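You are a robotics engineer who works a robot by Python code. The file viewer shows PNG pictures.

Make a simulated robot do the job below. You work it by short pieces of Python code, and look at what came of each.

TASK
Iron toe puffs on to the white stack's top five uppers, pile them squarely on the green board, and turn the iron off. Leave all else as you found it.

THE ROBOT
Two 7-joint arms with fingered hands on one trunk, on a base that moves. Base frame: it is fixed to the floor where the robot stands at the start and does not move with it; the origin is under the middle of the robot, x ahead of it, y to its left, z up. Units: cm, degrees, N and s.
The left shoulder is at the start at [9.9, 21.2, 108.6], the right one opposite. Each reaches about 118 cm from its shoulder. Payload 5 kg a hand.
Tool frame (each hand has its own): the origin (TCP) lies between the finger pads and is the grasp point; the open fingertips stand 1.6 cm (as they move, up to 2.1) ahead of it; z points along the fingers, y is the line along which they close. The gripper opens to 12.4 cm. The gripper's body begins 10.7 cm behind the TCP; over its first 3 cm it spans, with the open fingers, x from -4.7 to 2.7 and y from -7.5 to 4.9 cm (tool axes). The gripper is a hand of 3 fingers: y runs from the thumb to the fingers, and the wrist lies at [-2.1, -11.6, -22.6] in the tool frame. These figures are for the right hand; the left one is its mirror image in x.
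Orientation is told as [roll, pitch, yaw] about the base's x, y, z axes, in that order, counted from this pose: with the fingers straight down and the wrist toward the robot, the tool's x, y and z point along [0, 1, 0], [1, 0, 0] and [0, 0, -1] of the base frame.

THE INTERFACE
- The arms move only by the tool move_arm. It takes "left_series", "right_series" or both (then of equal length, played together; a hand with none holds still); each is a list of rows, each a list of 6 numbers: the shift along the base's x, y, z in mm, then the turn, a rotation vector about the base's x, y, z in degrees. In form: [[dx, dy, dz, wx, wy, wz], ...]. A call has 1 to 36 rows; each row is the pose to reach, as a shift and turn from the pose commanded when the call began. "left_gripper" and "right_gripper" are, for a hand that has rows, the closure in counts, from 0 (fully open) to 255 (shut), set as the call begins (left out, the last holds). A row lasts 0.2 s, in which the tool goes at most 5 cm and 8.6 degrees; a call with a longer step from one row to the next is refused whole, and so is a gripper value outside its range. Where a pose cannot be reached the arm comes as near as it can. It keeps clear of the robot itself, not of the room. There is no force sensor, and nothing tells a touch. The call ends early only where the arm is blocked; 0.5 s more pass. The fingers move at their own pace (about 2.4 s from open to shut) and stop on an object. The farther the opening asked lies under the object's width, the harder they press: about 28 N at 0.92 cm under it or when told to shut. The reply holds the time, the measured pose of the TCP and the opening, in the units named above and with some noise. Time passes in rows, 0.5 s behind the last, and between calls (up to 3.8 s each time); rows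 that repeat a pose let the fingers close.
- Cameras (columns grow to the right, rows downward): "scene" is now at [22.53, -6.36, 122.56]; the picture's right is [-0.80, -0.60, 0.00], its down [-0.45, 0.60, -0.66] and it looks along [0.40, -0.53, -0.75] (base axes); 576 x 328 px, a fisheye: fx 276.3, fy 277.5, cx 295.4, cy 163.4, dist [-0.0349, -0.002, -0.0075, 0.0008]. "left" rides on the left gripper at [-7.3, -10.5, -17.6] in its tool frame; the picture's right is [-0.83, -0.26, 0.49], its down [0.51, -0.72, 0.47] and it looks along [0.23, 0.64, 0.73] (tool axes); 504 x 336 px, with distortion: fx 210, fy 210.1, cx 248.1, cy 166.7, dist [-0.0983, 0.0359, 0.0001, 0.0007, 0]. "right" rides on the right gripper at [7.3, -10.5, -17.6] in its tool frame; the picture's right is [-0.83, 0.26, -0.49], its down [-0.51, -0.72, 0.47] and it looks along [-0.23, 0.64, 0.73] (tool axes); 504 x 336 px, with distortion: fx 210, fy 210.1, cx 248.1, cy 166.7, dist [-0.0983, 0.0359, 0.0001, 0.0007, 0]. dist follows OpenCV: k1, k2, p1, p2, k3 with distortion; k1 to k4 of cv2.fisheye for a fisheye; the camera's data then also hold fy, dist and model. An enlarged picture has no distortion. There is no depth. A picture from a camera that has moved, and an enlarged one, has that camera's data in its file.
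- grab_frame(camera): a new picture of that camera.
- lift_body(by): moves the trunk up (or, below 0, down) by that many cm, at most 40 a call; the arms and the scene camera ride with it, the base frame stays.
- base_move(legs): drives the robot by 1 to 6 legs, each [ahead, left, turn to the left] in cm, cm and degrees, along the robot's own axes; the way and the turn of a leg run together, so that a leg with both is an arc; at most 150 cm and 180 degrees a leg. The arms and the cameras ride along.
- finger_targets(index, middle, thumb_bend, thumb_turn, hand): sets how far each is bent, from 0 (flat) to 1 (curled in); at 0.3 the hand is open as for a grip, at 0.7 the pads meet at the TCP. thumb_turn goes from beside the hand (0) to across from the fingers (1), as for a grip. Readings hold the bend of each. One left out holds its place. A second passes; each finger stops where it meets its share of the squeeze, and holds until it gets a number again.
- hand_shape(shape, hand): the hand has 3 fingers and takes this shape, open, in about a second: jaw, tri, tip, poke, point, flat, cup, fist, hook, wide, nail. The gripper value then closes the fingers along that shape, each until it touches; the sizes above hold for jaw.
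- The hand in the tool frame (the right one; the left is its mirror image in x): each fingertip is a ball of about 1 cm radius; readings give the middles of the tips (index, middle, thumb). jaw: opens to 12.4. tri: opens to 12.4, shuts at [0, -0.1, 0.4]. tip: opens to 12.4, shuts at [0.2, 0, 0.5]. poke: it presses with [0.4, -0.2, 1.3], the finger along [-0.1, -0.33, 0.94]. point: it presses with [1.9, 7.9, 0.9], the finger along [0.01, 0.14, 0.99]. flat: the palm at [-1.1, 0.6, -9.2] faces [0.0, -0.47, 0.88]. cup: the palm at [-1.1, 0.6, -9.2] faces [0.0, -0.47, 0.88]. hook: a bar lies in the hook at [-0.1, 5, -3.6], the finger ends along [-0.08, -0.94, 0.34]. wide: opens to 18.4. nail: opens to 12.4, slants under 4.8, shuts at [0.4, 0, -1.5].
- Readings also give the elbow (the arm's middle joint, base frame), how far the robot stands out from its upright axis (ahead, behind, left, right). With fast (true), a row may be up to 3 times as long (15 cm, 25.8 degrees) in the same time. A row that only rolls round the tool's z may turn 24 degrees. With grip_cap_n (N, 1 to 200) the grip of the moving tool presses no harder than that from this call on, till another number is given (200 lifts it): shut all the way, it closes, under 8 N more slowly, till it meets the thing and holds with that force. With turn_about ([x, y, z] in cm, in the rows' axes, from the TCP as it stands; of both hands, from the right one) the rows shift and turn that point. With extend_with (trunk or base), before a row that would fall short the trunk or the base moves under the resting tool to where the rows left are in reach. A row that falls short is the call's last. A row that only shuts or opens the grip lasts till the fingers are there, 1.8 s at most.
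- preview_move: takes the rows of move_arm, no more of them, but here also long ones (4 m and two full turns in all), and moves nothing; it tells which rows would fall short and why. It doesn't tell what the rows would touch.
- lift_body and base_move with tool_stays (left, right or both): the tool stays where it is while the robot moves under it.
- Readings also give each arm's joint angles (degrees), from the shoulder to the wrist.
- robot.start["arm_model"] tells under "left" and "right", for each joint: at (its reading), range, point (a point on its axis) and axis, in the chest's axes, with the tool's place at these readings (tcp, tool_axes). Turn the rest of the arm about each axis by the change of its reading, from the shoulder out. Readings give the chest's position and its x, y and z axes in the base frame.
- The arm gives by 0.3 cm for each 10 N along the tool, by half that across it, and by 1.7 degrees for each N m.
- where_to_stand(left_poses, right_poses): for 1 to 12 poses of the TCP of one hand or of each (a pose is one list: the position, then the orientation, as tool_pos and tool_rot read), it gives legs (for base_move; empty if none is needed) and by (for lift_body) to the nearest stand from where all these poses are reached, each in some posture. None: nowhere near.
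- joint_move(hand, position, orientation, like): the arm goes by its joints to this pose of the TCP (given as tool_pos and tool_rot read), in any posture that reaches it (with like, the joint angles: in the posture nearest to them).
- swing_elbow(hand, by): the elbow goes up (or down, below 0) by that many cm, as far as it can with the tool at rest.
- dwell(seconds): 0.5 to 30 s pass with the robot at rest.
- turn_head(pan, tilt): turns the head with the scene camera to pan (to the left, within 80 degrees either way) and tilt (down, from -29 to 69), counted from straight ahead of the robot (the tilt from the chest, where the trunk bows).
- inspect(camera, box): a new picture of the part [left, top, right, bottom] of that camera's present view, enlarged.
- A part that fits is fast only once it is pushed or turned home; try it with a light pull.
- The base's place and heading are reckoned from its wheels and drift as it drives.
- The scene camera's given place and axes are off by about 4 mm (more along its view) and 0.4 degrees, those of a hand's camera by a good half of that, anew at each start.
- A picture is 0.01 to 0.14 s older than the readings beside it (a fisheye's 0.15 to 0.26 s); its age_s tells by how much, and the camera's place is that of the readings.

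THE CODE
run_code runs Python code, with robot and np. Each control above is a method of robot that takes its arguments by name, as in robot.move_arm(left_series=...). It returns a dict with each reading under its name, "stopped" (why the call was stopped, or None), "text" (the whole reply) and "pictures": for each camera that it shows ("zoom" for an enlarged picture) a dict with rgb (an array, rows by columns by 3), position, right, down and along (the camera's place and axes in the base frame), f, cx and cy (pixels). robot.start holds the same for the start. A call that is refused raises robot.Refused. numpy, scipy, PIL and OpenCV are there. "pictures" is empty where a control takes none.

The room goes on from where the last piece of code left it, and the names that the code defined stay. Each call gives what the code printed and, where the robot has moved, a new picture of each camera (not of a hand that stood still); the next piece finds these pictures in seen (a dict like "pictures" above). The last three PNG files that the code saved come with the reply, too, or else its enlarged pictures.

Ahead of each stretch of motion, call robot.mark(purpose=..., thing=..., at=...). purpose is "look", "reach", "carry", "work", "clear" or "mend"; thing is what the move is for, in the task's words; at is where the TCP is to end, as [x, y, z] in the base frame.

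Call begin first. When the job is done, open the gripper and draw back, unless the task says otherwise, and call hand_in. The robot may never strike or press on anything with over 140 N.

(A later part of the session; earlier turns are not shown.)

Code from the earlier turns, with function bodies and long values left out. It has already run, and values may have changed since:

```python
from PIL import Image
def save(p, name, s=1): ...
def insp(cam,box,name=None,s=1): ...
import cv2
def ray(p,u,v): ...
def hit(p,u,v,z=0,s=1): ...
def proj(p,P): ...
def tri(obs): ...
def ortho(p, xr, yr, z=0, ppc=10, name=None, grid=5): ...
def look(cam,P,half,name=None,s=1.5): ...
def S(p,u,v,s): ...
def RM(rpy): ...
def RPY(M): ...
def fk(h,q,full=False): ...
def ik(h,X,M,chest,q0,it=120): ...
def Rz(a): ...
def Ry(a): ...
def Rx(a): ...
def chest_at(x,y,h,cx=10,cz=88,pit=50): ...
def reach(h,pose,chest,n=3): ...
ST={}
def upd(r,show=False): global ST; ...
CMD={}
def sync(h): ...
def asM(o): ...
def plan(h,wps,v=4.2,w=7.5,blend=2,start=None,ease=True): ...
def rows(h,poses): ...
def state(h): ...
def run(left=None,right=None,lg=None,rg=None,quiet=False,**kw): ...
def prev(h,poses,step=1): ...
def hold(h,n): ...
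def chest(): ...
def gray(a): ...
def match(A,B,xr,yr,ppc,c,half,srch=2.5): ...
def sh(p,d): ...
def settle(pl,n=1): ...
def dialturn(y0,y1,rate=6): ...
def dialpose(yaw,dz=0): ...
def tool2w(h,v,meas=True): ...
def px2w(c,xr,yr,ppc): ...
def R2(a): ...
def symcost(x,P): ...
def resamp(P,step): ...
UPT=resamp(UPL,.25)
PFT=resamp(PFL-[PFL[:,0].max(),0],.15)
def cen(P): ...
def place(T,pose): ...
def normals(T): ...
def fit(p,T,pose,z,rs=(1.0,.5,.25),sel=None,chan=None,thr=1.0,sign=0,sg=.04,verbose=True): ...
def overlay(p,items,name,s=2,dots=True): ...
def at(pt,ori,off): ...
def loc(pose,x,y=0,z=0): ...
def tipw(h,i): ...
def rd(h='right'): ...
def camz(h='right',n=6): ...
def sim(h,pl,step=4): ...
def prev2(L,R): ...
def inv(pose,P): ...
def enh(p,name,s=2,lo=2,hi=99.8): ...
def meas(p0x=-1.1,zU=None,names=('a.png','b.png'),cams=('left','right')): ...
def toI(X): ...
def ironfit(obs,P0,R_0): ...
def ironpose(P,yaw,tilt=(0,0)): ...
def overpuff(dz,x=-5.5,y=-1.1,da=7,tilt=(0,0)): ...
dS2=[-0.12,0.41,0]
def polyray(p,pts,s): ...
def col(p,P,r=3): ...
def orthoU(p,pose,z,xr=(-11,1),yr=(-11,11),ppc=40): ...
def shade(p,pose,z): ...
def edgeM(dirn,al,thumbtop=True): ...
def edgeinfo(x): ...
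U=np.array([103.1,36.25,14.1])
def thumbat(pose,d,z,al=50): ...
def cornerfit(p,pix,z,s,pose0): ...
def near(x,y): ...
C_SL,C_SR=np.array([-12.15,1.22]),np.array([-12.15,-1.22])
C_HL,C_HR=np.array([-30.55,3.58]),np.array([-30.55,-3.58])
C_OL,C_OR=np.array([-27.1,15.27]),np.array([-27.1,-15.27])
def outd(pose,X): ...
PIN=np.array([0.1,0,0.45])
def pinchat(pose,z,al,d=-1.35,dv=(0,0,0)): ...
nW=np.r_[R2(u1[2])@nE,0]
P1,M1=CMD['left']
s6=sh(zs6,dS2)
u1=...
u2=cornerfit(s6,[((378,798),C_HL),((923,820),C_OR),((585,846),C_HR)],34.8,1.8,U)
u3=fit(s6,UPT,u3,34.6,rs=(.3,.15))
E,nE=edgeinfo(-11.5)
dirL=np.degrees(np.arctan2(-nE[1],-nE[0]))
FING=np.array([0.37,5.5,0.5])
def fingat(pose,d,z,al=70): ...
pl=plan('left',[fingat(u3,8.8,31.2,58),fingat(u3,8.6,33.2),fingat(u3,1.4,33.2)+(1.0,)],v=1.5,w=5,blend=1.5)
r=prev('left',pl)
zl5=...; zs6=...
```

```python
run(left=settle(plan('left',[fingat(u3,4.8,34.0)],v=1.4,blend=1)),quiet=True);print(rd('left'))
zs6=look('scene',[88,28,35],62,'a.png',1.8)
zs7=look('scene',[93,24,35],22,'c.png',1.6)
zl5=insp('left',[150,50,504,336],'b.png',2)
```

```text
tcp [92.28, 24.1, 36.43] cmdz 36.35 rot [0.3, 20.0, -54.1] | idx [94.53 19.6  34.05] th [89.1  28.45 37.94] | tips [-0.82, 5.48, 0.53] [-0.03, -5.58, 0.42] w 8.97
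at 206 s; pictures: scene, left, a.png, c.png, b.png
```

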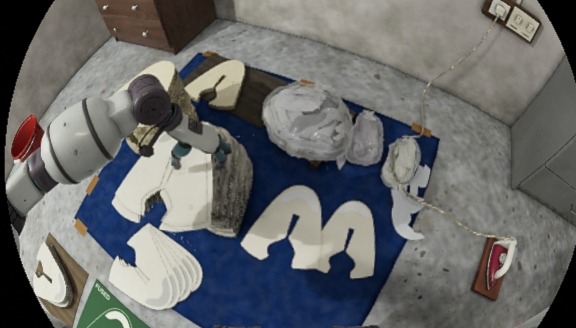

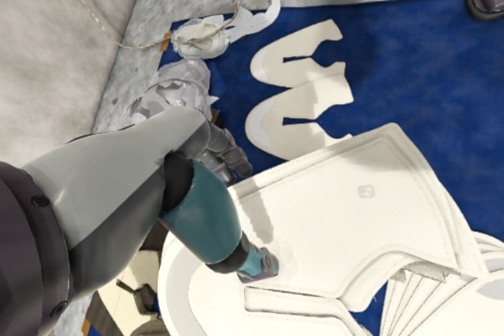

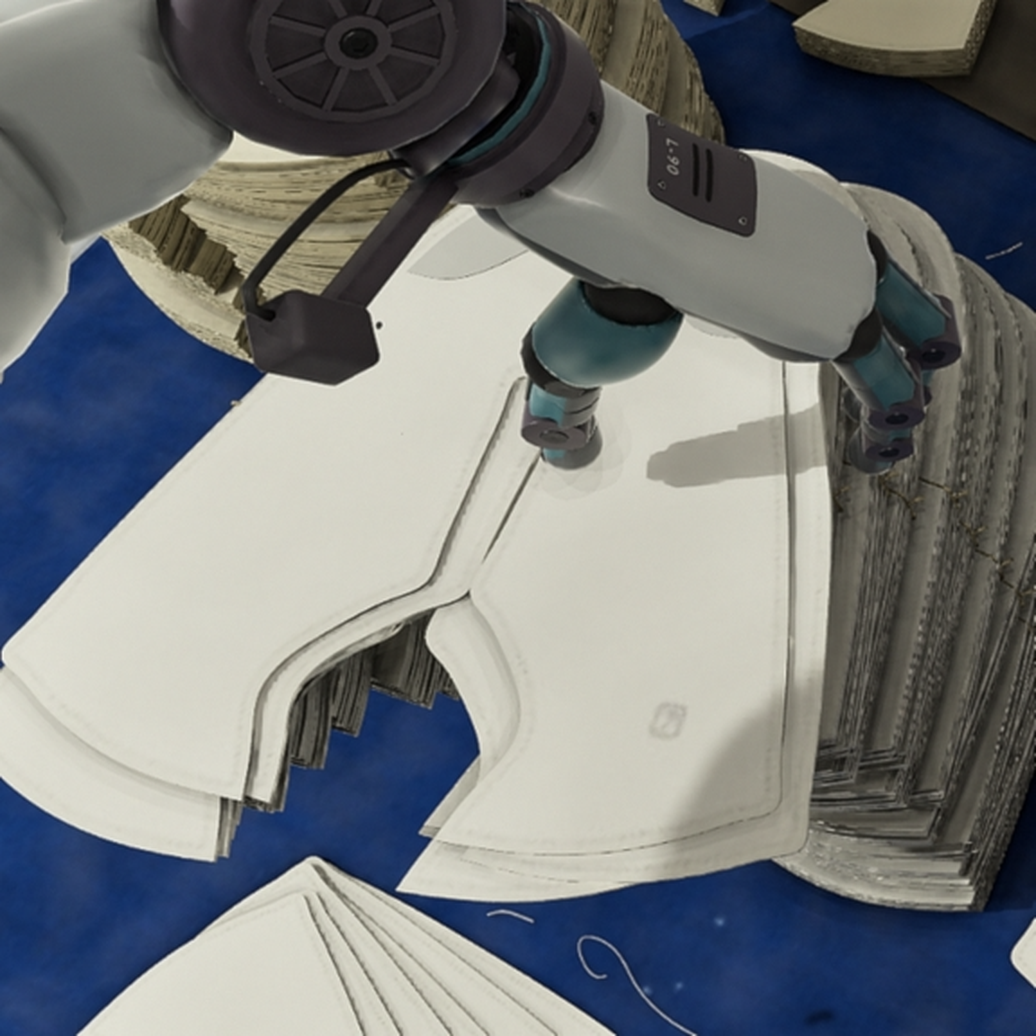

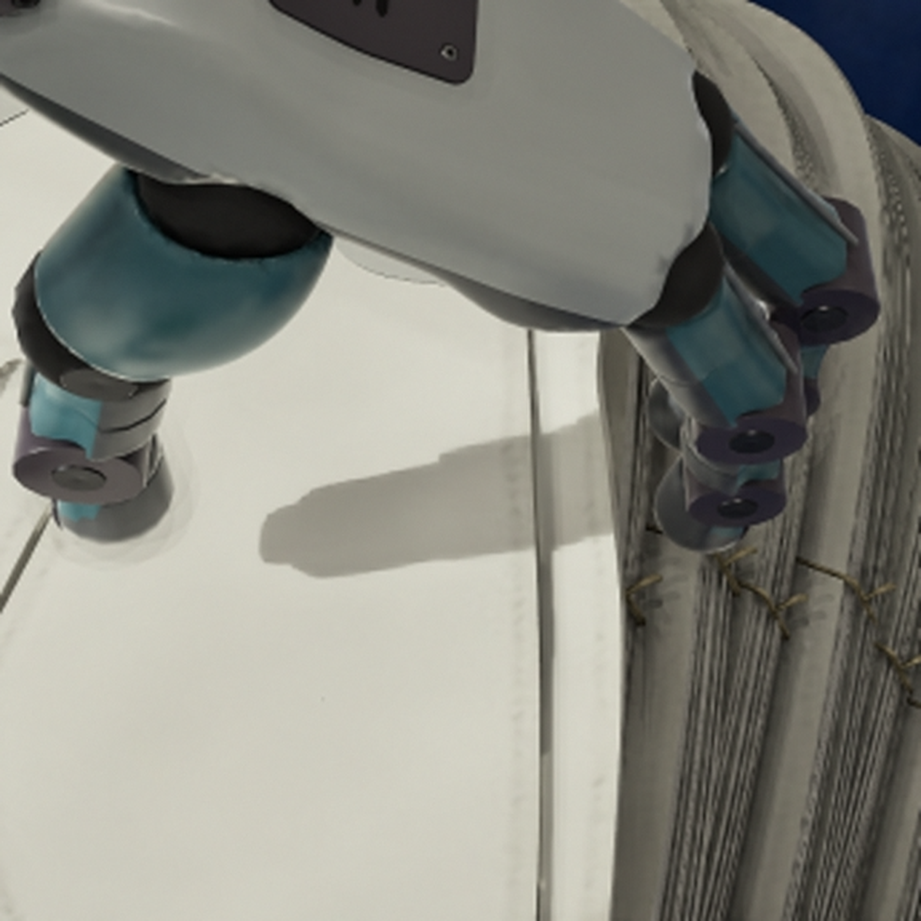

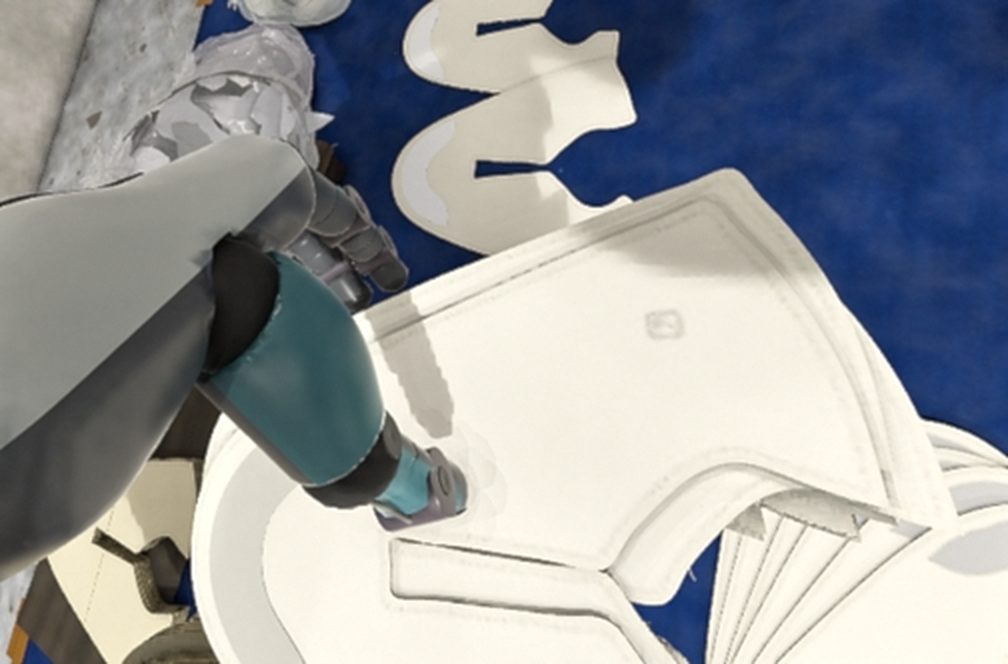

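```python
s6=sh(zs6,dS2)
u1=cornerfit(s6,[((520,379),C_SL),((244,799),C_HL),((443,842),C_HR),((782,808),C_OR),((2,657),C_OL)],35.1,1.8,U)
u2=cornerfit(s6,[((276,808),C_HL),((808,846),C_OR),((480,862),C_HR)],34.8,1.8,U)
u3=cornerfit(s6,[((216,862),C_HL),((397,890),C_HR)],34.6,1.8,U)
print(u1,u2,u3)
E,nE=edgeinfo(-8.0);dirL=np.degrees(np.arctan2(-nE[1],-nE[0]));print(E,nE,dirL,E-9.3*nE)
print(outd(u3,loc(u1,*E)).round(1),outd(u3,loc(u2,*E)).round(1))
THL=np.array([0,-7.2,0.25])
pl=plan('left',[thumbat(u1,-8.0,38.5,72),thumbat(u1,-9.3,36.6,72),thumbat(u1,-9.3,35.75,72)+(.5,)],v=1.0,w=4,blend=1)
run(left=pl,lg=0,quiet=True);print(rd('left'))
def probe(fn,z0,step=.15,n=5,h='left',i=2):
    t0=np.array(ST[h+'_fingertips'][i]);z=z0
    for k in range(n):
        z-=step;run(**{h:[fn(z)]},quiet=True);d=np.linalg.norm(np.array(ST[h+'_fingertips'][i])-t0)
        print(round(z,2),'tipz',tipw(h,i)[2].round(2),'defl',d.round(2))
        if d>0 : break
    return z
zc=probe(lambda z:thumbat(u1,-9.3,z,72),35.75)
```

```text
corner res [ 0.13  0.03 -0.08 -0.26 -0.08  0.28  0.01  0.    0.02 -0.04]
corner res [ 0.05 -0.38  0.05 -0.12 -0.11  0.5 ]
corner res [-0.05  0.19  0.05 -0.19]
[103.51  35.67  11.9 ] [103.94  32.67   8.51] [101.19  37.16  14.3 ]
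[-8.   -8.81] [ 0.41 -0.91] 114.21819248127353 [-11.81  -0.33]
2.1 4.1
tcp [95.93, 27.27, 33.75] cmdz 33.76 rot [-0.2, 17.7, -54.0] | idx [99.18 21.45 31.28] th [91.87 32.89 35.71] | tips [-0.79, 7.06, 0.34] [0.02, -7.2, 0.24] w 11.86
35.6 tipz 35.74 defl 0.19
at 208 s; pictures: scene, left
```

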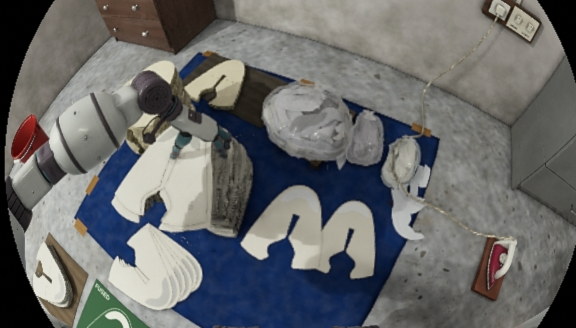

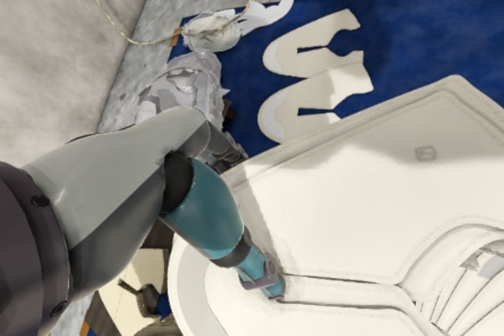

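```python
print(rd('left'))
robot.mark(purpose='work',thing='fused upper',at=list(thumbat(u1,-2.3,35.6,72)[0]))
run(left=plan('left',[thumbat(u1,-5.8,35.55,72)],v=.9,blend=1),quiet=True);print(rd('left'))
zs6=look('scene',[88,28,35],62,'a.png',1.8)
zl5=insp('left',[150,100,504,336],'b.png',2)
```

```text
tcp [96.09, 27.24, 33.64] cmdz 33.61 rot [-0.2, 17.7, -54.0] | idx [99.34 21.42 31.17] th [91.94 32.95 35.74] | tips [-0.79, 7.06, 0.34] [0.0, -7.36, 0.14] w 12.34
tcp [98.2, 24.58, 33.6] cmdz 33.56 rot [-0.2, 17.8, -54.0] | idx [101.45  18.76  31.12] th [94.06 30.28 35.72] | tips [-0.79, 7.06, 0.34] [0.0, -7.36, 0.14] w 12.34
at 210 s; pictures: scene, left, a.png, b.png
```

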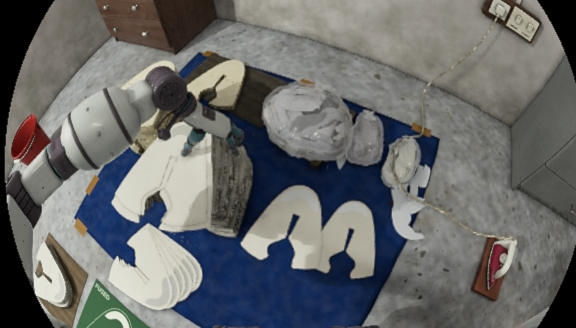

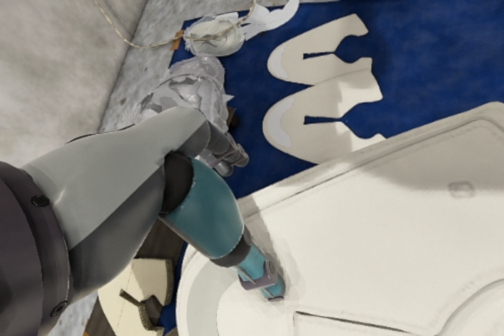

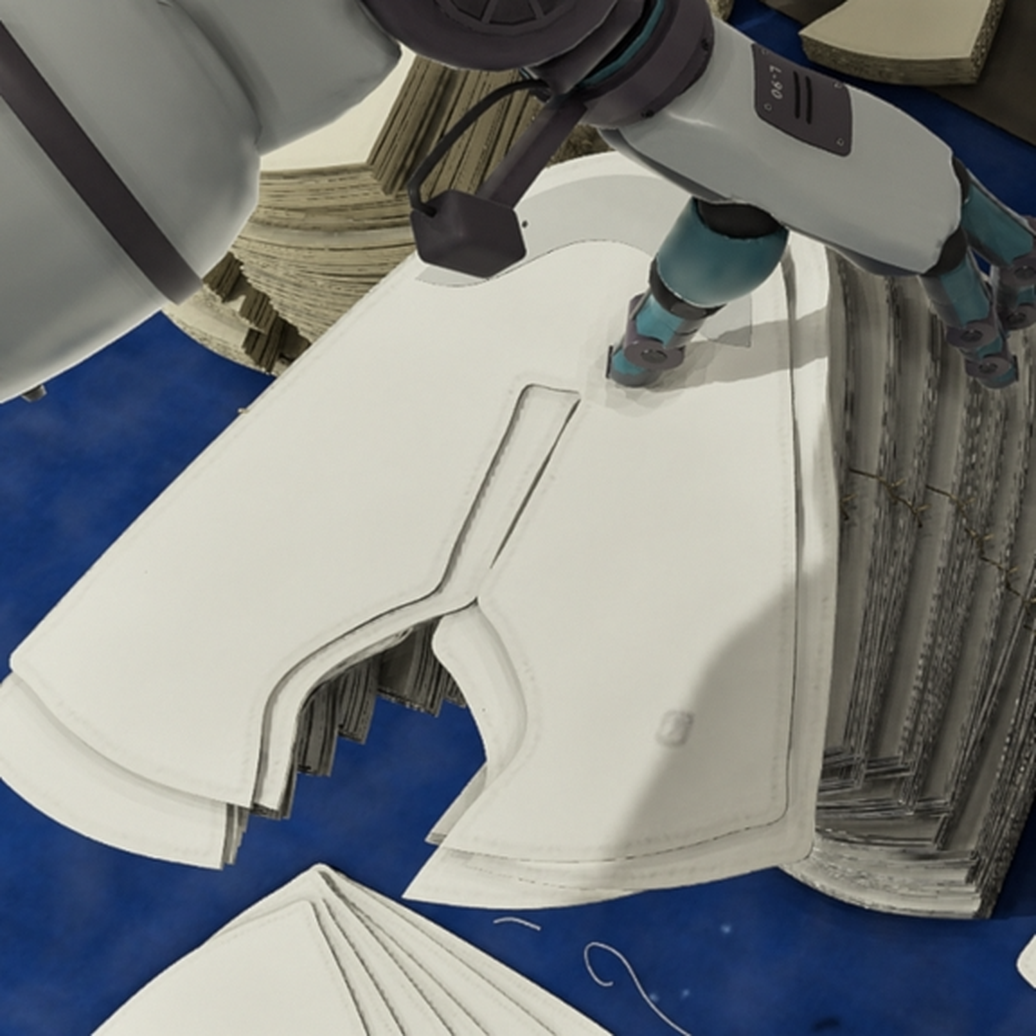

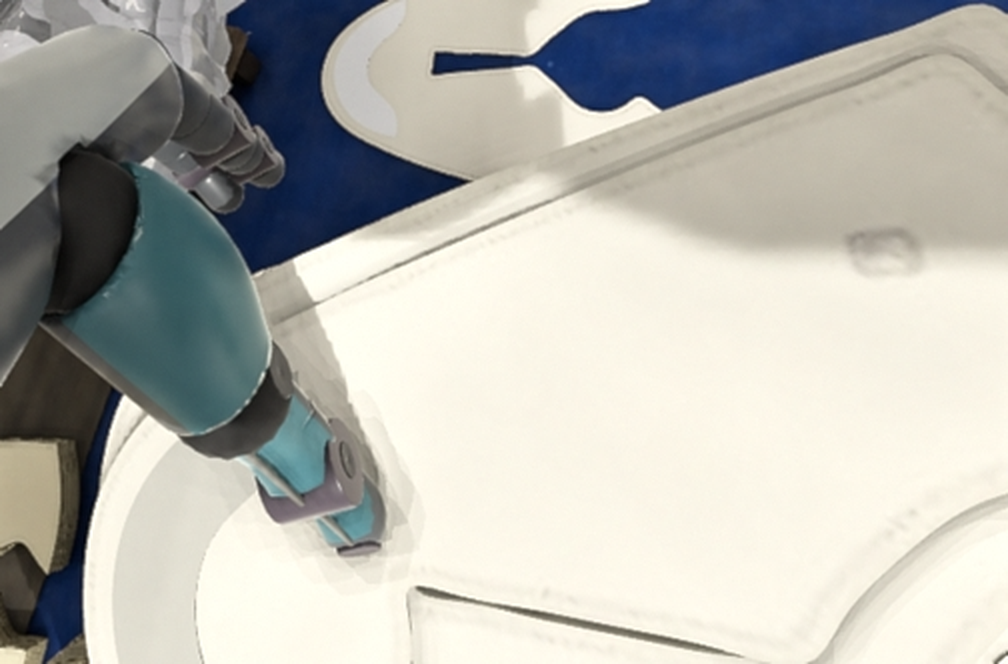

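```python
import inspect as _i
ps=look('scene',loc(u1,-12,0,35),70,'a.png',1.2)
pl=robot.grab_frame(camera='left')['pictures']['left'];save(pl,'b.png',2)
print(PIN,FING,ST['left_fingertips'],tipw('left',0),tipw('left',1),tipw('left',2))
print(UPT.min(0),UPT.max(0),C_SL,C_SR,C_HL,C_HR,C_OL,C_OR)
im=np.full((500,700,3),255,np.uint8)
for x,y in UPT: cv2.circle(im,(int(600+x*15),int(250-y*15)),1,(0,0,0),-1)
for x,y in PFT: cv2.circle(im,(int(600+(x-1)*15),int(250-y*15)),1,(255,0,0),-1)
Image.fromarray(im).save('c.png')
```

```text
[0.1  0.   0.45] [0.37 5.5  0.5 ] [[-0.79, 7.06, 0.34], [1.54, 7.11, 0.48], [0.0, -7.36, 0.14]] [101.45  18.76  31.12] [103.34  20.13  30.96] [94.06 30.28 35.72]
[-30.58 -15.26] [-0.01 15.24] [-12.15   1.22] [-12.15  -1.22] [-30.55   3.58] [-30.55  -3.58] [-27.1   15.27] [-27.1  -15.27]
at 210 s; pictures: a.png, b.png, c.png
```

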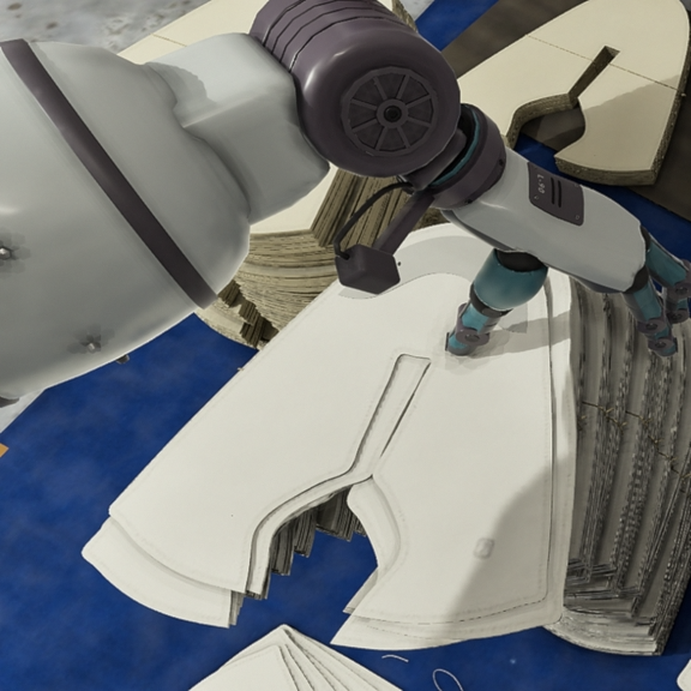

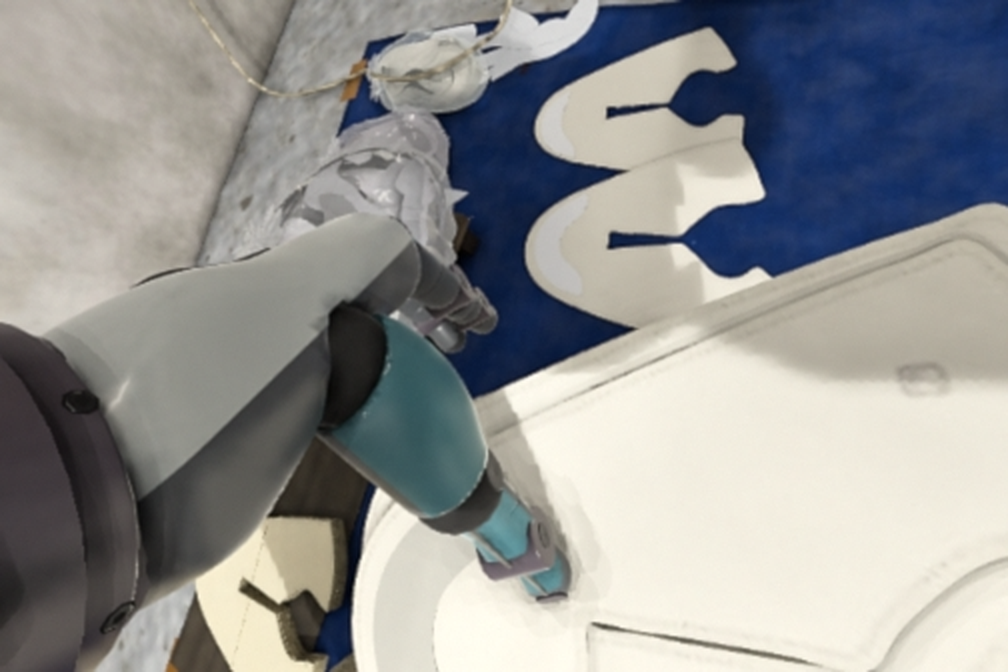

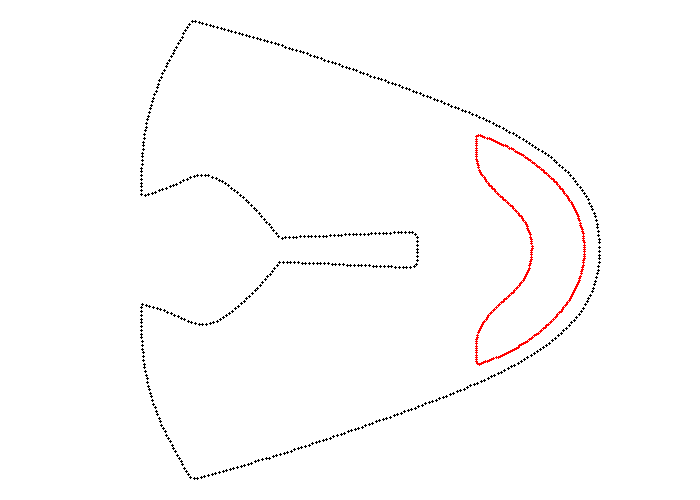

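```python
THL=np.array([0,-7.36,0.14])
def thumbxy(pose,xy,z,al): return at(loc(pose,xy[0],xy[1],z),edgeM(pose[2]+dirL,al),THL)
xy0=np.array([-10.6,1.2])
tg=thumbxy(u1,xy0,35.35,76)
robot.mark(purpose="reach",thing="top upper",at=list(map(float,tg[0])))
pl=plan('left',[thumbxy(u1,(-10.4,-2.5),36.1,73),thumbxy(u1,xy0,36.0,76),(*tg,0.5)],v=2.5,blend=1)
r=run(left=pl)
print(tipw('left',2),ST['left_fingertips'])
```

```text
left t 211.1 pos [97.16, 28.87, 34.04] rot [-0.1, 14.3, -53.8] | cmd [97.12 28.86 33.71] [  0.    14.   -53.88] | w 11.62 tips [[-0.79, 7.06, 0.34], [1.54, 7.11, 0.48], [-0.16, -7.24, 0.18]] q [90.4, 58.2, -63.8, 103.3, 78.8, -63.0, -39.5] elb [53.37, 45.8, 67.13]
[92.86 34.47 35.65] [[-0.79, 7.06, 0.34], [1.54, 7.11, 0.48], [-0.16, -7.24, 0.18]]
at 211 s; pictures: scene, left
```

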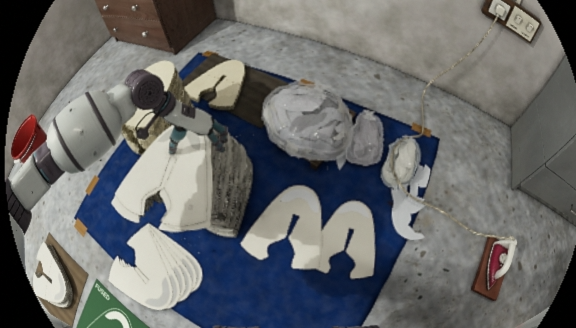

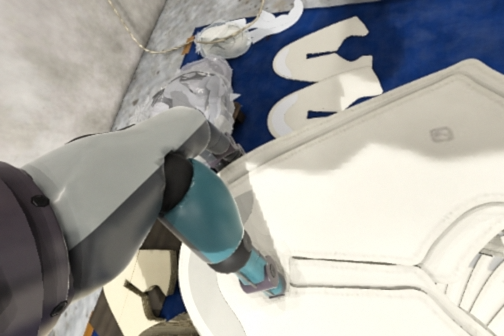

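```python
dn=np.array([0.15,-0.99])
tg=thumbxy(u1,xy0+5*dn,35.52,76)
robot.mark(purpose="work",thing="top upper",at=list(map(float,tg[0])))
pl=plan('left',[thumbxy(u1,xy0+.1*dn,35.5,76),tg],v=1.0,blend=1)
r=run(left=pl)
print(tipw('left',2),ST['left_fingertips'])
ps=look('scene',loc(u1,-14,-3,35),62,'a.png',1.2)
s=sh(ps,dS2) if False else ps
```

```text
left t 213.0 pos [98.81, 24.21, 33.99] rot [-0.1, 14.2, -54.1] | cmd [98.88 24.17 33.88] [  0.    14.   -53.88] | w 11.36 tips [[-0.79, 7.06, 0.34], [1.54, 7.11, 0.48], [-0.04, -6.98, 0.21]] q [91.4, 54.5, -65.4, 104.9, 74.9, -63.8, -33.9] elb [56.13, 44.65, 65.46]
[94.78 29.71 35.5 ] [[-0.79, 7.06, 0.34], [1.54, 7.11, 0.48], [-0.04, -6.98, 0.21]]
at 213 s; pictures: scene, left, a.png
```

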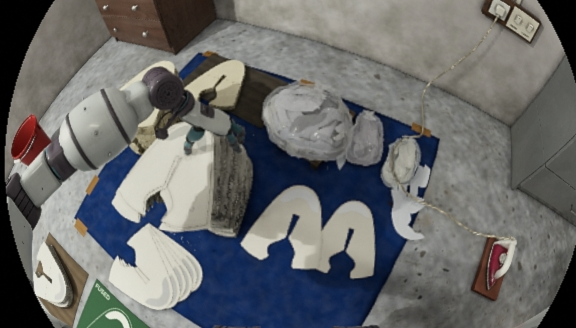

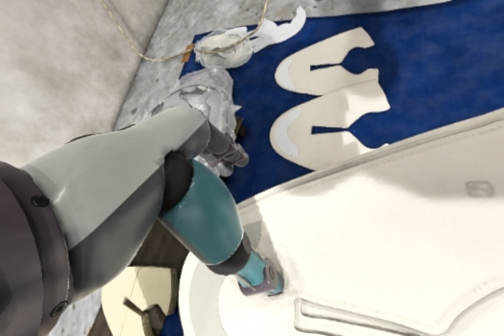

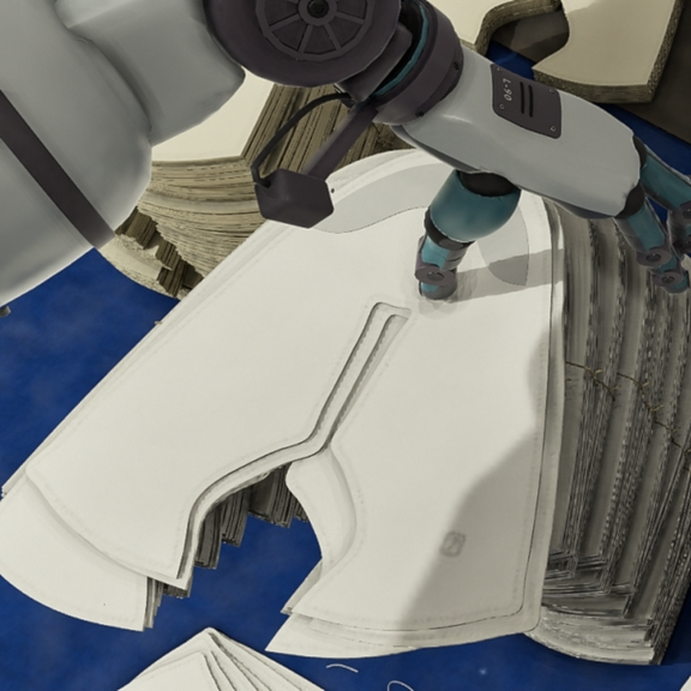

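```python
p=sh(ps,dS2)
ortho(p,(68,110),(8,52),35,20,'a.png',grid=5)
pl_=robot.grab_frame(camera='left')['pictures']['left']
ortho(pl_,(68,110),(8,52),35,20,'b.png',grid=5)
overlay(p,[(UPT,u1,35.0),(UPT,u2,34.8)],'c.png')
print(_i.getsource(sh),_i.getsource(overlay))
```

```text
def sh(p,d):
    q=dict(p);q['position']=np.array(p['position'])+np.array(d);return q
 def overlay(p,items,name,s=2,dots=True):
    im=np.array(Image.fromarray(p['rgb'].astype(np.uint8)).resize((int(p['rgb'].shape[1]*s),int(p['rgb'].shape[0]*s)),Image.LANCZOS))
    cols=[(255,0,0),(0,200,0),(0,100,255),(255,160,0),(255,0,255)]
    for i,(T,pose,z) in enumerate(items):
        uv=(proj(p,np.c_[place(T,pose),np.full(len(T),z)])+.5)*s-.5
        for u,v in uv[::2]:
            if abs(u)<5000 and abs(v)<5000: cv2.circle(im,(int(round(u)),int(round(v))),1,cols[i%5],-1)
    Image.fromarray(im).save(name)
at 215 s; pictures: a.png, b.png, c.png
```

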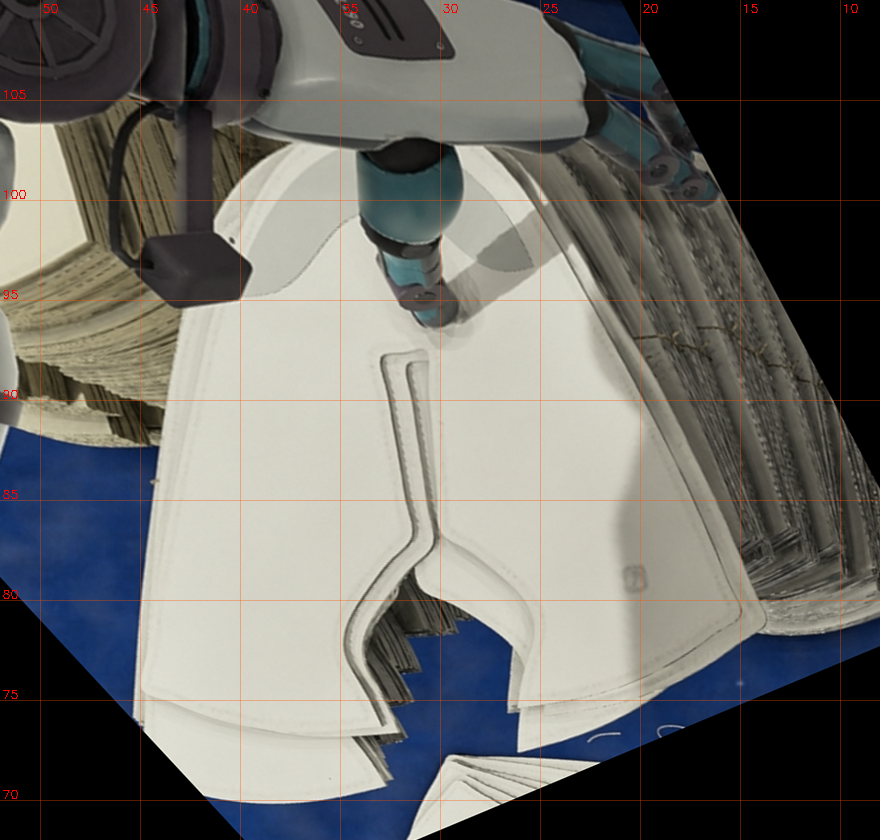

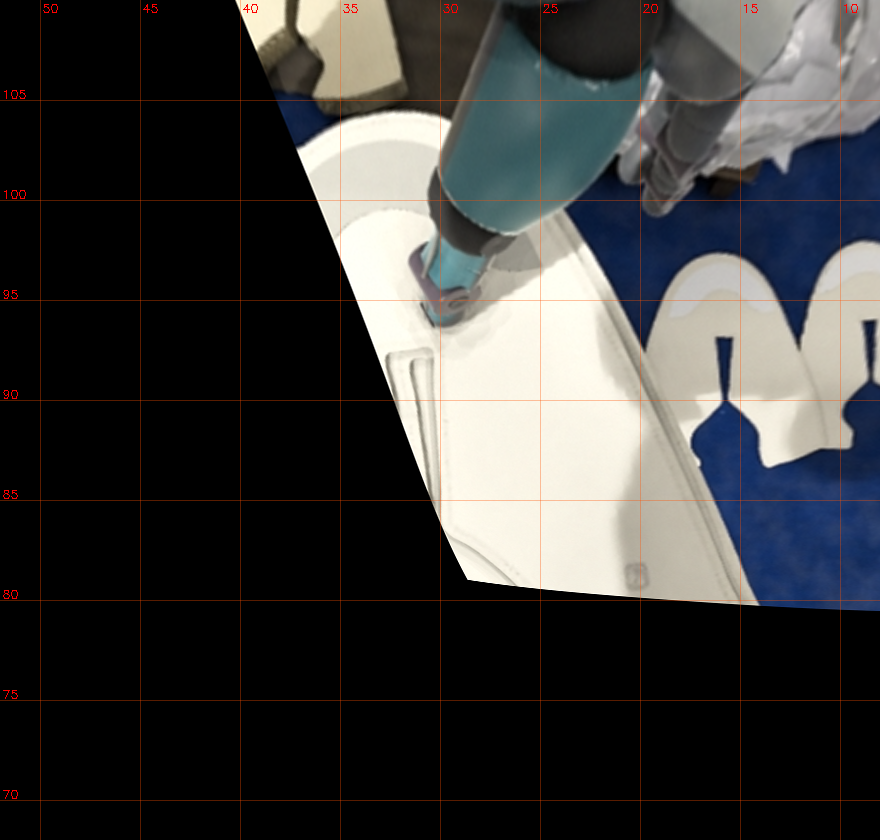

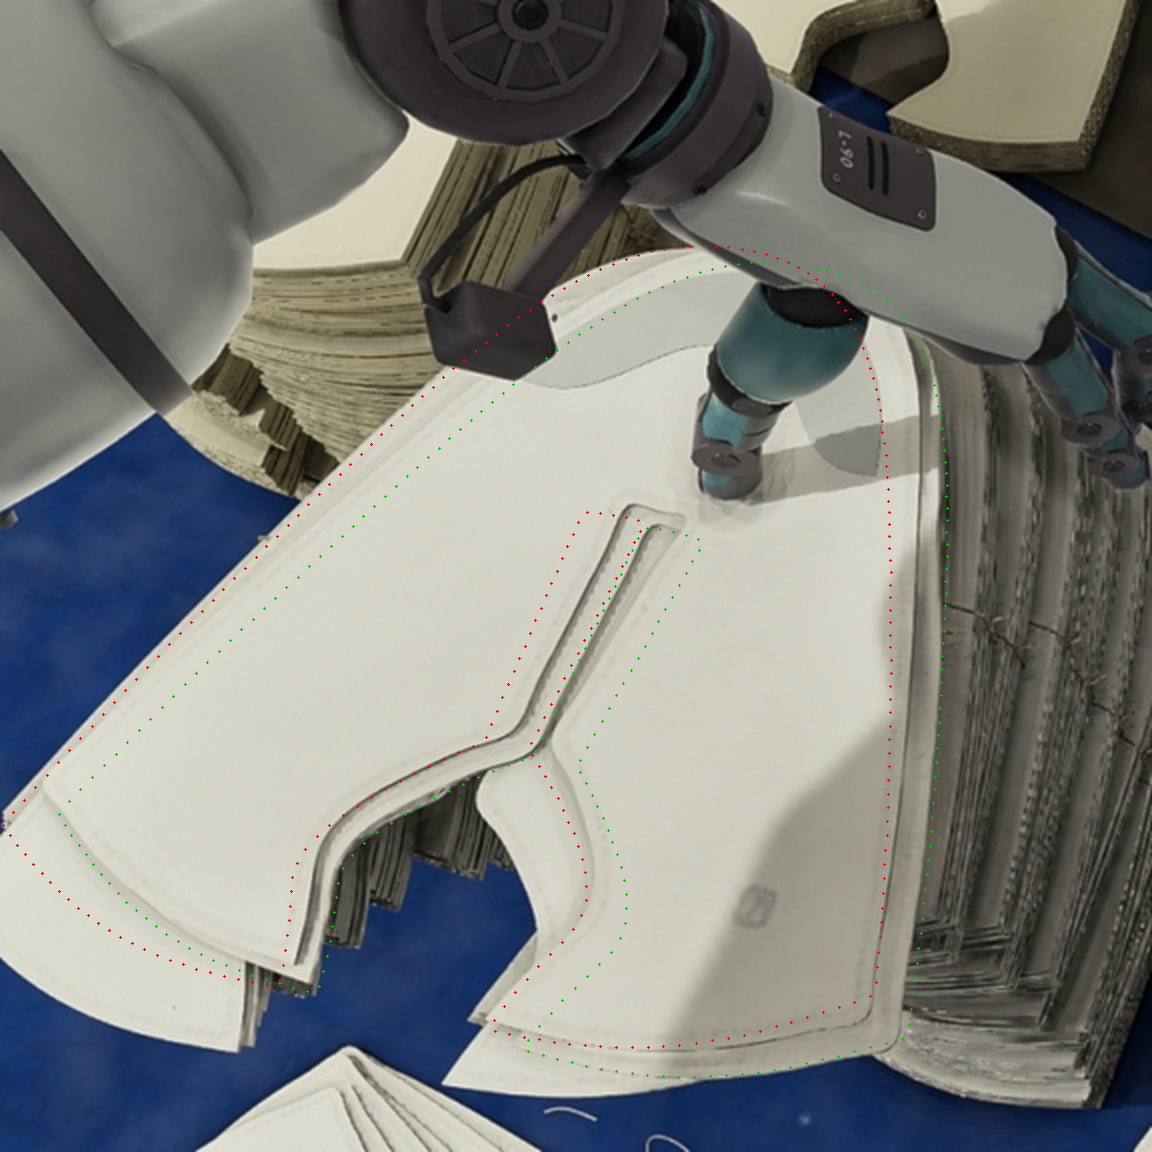

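```python
tg=thumbxy(u1,xy0+9.2*dn,35.22,76)
robot.mark(purpose="work",thing="top upper",at=list(map(float,tg[0])))
pl=plan('left',[thumbxy(u1,xy0+5.1*dn,35.35,76),tg],v=1.0,blend=1)
r=run(left=pl)
print(tipw('left',2),ST['left_fingertips'])
ps=look('scene',loc(u1,-14,-5,35),62)
ortho(sh(ps,dS2),(68,110),(8,52),35,20,'a.png',grid=5)
```

```text
left t 216.9 pos [100.22, 20.31, 33.68] rot [0.0, 14.4, -54.2] | cmd [100.35  20.23  33.58] [  0.    14.   -53.88] | w 11.36 tips [[-0.79, 7.06, 0.34], [1.54, 7.11, 0.48], [-0.08, -7.12, 0.14]] q [91.6, 50.8, -65.9, 105.6, 71.6, -65.2, -29.5] elb [58.34, 43.57, 63.85]
[96.1  25.88 35.32] [[-0.79, 7.06, 0.34], [1.54, 7.11, 0.48], [-0.08, -7.12, 0.14]]
at 217 s; pictures: scene, left, a.png
```

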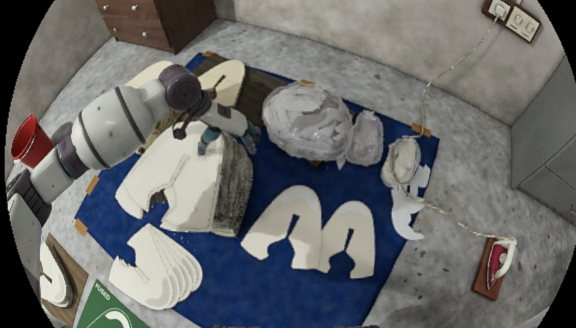

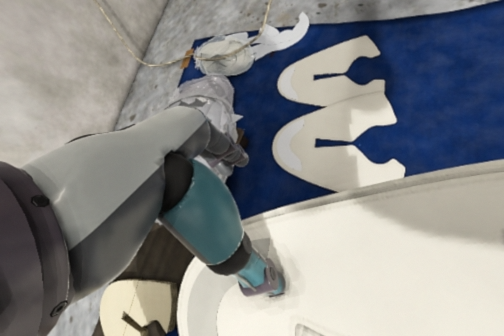

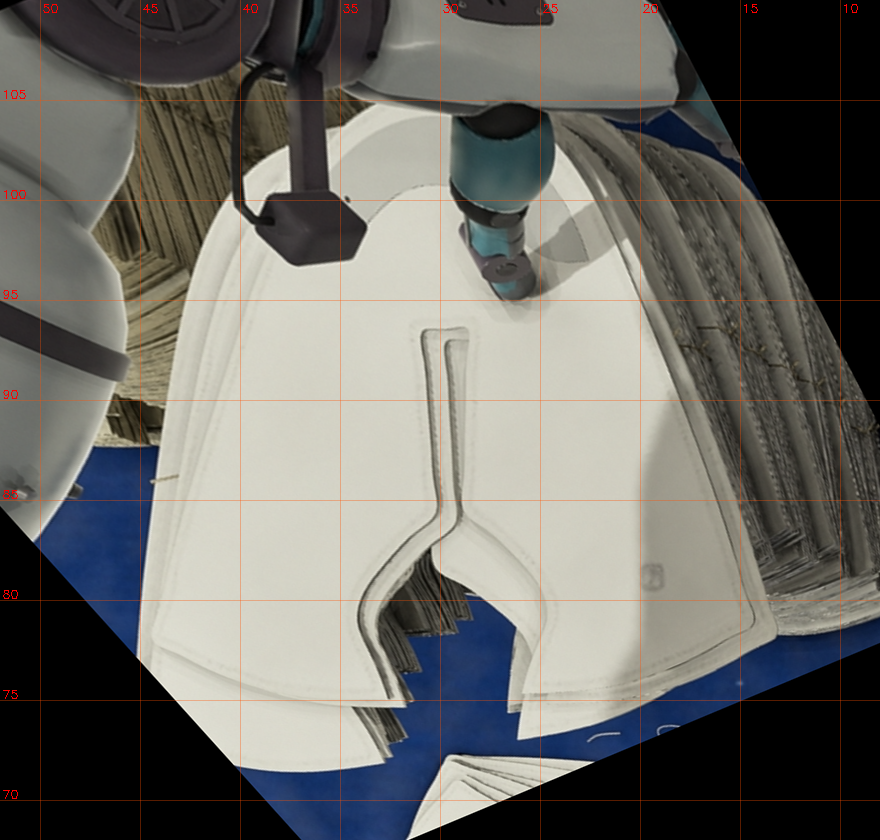

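```python
z1=look('left',[95,21,35],70,'a.png',1.3)
z2=look('scene',[92,24,35],32,'b.png',1.3)
z3_=look('scene',[78,30,35],45,'c.png',1.3)
print({k:v for k,v in ST.items() if 'left' in k})
```

```text
{'left_tool_pos': [100.22, 20.31, 33.68], 'left_tool_rot': [0.0, 14.4, -54.2], 'left_gripper_width': 11.36, 'left_shape': 'jaw', 'left_bend': [0.3, 0.3, 0.38, 0.97], 'left_fingertips': [[-0.79, 7.06, 0.34], [1.54, 7.11, 0.48], [-0.08, -7.12, 0.14]], 'left_joint angles': [91.6, 50.8, -65.9, 105.6, 71.6, -65.2, -29.5], 'left_elbow': [58.34, 43.57, 63.85], 'trunk travel left (down, up)': [-6.5, 49.8], "left joints allow a turn about the tool's z of": [170.0, -120.0]}
at 220 s; pictures: a.png, b.png, c.png
```

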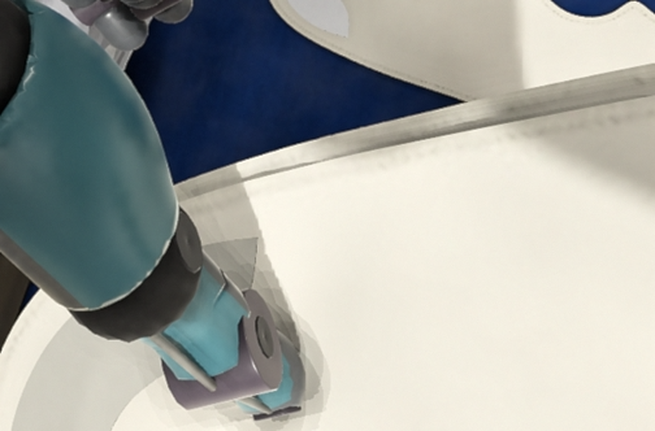

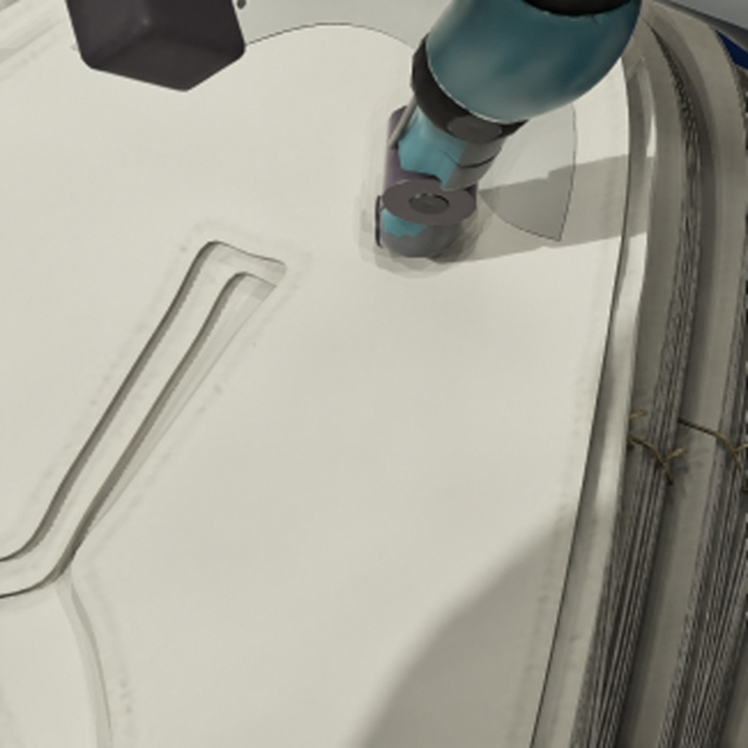

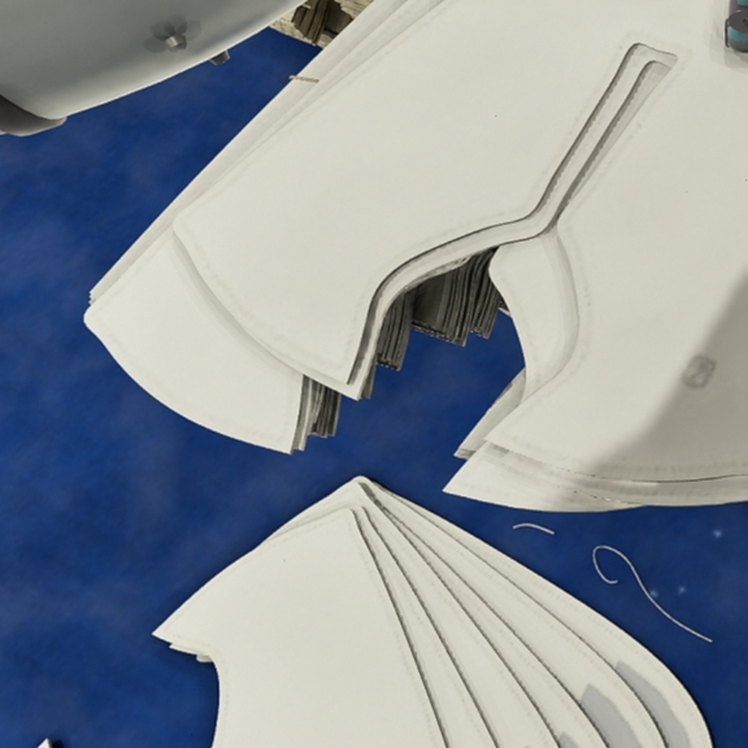

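```python
import time
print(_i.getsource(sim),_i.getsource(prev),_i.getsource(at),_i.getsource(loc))
p=sh(ps,dS2)
u1=fit(p,UPT,[105.7,29.9,1.0],35.0,rs=(.5,.3,.15))
u2=fit(p,UPT,[105.1,28.8,1.0],34.8,rs=(.4,.2,.15))
overlay(p,[(UPT,u1,35.0),(UPT,u2,34.8),(UPT,[103.8,36.5,12],34.2)],'c.png')
def thumbw(P,dirn,al): return at(np.array(P,float),edgeM(dirn,al),THL)
for dr in (-35,-15,5):
    pl=plan('left',[thumbw((96.1,26.3,36.0),-52,76),thumbw((95.3,35.3,36),dr,65),thumbw((99,33,36),dr,65),at(np.array([106,31,35.]),edgeM(dr,38),PIN)])
    print(dr);sim('left',pl)
```

```text
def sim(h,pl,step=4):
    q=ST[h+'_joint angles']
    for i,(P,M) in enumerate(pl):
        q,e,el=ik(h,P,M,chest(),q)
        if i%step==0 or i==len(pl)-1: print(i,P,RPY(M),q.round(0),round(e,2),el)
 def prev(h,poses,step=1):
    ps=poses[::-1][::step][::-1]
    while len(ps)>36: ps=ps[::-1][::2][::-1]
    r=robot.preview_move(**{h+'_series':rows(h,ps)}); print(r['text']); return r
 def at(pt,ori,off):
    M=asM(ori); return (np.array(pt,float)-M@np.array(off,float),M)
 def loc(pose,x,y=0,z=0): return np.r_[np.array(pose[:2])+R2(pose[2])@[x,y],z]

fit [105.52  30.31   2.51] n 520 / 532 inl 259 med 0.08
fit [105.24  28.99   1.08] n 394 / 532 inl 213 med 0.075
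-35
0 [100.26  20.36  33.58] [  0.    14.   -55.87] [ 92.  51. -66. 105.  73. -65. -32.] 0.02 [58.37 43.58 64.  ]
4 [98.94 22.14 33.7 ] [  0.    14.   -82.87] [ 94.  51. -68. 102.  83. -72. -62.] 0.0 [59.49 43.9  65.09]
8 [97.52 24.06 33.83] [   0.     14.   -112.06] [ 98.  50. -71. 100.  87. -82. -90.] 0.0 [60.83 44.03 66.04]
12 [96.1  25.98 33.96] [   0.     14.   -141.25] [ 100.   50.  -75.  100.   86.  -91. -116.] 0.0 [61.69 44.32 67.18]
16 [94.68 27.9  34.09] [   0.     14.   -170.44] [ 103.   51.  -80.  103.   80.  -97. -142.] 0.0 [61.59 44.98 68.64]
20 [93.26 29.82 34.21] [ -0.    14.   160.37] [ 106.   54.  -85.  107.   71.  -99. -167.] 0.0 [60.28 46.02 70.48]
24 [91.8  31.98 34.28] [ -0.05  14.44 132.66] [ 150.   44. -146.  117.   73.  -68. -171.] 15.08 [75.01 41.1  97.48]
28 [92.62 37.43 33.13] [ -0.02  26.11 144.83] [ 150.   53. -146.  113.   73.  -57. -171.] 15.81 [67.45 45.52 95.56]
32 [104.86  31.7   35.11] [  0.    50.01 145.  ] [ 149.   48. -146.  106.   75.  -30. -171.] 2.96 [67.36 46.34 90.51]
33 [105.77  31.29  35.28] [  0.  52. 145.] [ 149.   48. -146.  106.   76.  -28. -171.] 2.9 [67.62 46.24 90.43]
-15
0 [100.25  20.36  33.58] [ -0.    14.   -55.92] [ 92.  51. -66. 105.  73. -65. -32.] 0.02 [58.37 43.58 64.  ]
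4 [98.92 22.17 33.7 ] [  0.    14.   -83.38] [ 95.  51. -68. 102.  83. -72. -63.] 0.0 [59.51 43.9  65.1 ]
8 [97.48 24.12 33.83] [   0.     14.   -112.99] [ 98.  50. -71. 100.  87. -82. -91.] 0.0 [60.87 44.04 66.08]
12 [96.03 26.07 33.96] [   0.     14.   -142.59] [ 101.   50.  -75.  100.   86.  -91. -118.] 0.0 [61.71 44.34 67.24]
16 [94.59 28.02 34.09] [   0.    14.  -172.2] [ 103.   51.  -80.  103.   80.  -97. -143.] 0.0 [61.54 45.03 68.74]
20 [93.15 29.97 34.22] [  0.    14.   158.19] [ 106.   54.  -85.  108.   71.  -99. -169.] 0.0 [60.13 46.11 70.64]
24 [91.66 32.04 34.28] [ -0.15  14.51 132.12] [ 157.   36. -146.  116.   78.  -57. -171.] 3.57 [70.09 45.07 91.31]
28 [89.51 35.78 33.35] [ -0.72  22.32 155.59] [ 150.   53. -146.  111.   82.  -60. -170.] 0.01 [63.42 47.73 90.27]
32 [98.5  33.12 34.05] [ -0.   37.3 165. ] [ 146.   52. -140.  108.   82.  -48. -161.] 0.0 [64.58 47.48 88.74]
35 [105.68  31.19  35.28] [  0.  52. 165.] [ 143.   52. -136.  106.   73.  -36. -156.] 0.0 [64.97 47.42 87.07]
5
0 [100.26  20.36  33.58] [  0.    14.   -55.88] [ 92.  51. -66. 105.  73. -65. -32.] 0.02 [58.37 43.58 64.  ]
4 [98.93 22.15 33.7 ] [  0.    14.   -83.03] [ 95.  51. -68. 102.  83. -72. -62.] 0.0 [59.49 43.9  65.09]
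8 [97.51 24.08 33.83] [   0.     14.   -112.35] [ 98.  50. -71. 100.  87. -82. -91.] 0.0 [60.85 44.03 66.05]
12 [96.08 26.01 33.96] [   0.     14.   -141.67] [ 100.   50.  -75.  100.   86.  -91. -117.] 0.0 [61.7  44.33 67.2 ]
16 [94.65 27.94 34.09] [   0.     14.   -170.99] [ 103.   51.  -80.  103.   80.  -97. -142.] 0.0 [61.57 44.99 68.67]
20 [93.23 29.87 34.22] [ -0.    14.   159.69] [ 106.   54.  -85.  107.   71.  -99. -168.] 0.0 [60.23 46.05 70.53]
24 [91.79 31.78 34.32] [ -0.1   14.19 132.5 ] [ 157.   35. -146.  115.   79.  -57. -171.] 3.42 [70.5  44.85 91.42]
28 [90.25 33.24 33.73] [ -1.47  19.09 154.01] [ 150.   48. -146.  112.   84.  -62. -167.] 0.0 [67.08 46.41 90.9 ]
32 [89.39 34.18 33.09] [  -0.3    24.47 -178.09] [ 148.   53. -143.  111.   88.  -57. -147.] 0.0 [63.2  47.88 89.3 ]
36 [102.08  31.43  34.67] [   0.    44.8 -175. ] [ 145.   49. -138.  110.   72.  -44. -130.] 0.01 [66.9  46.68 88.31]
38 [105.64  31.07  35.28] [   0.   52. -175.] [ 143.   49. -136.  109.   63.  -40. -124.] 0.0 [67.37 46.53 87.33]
at 220 s; pictures: c.png
```

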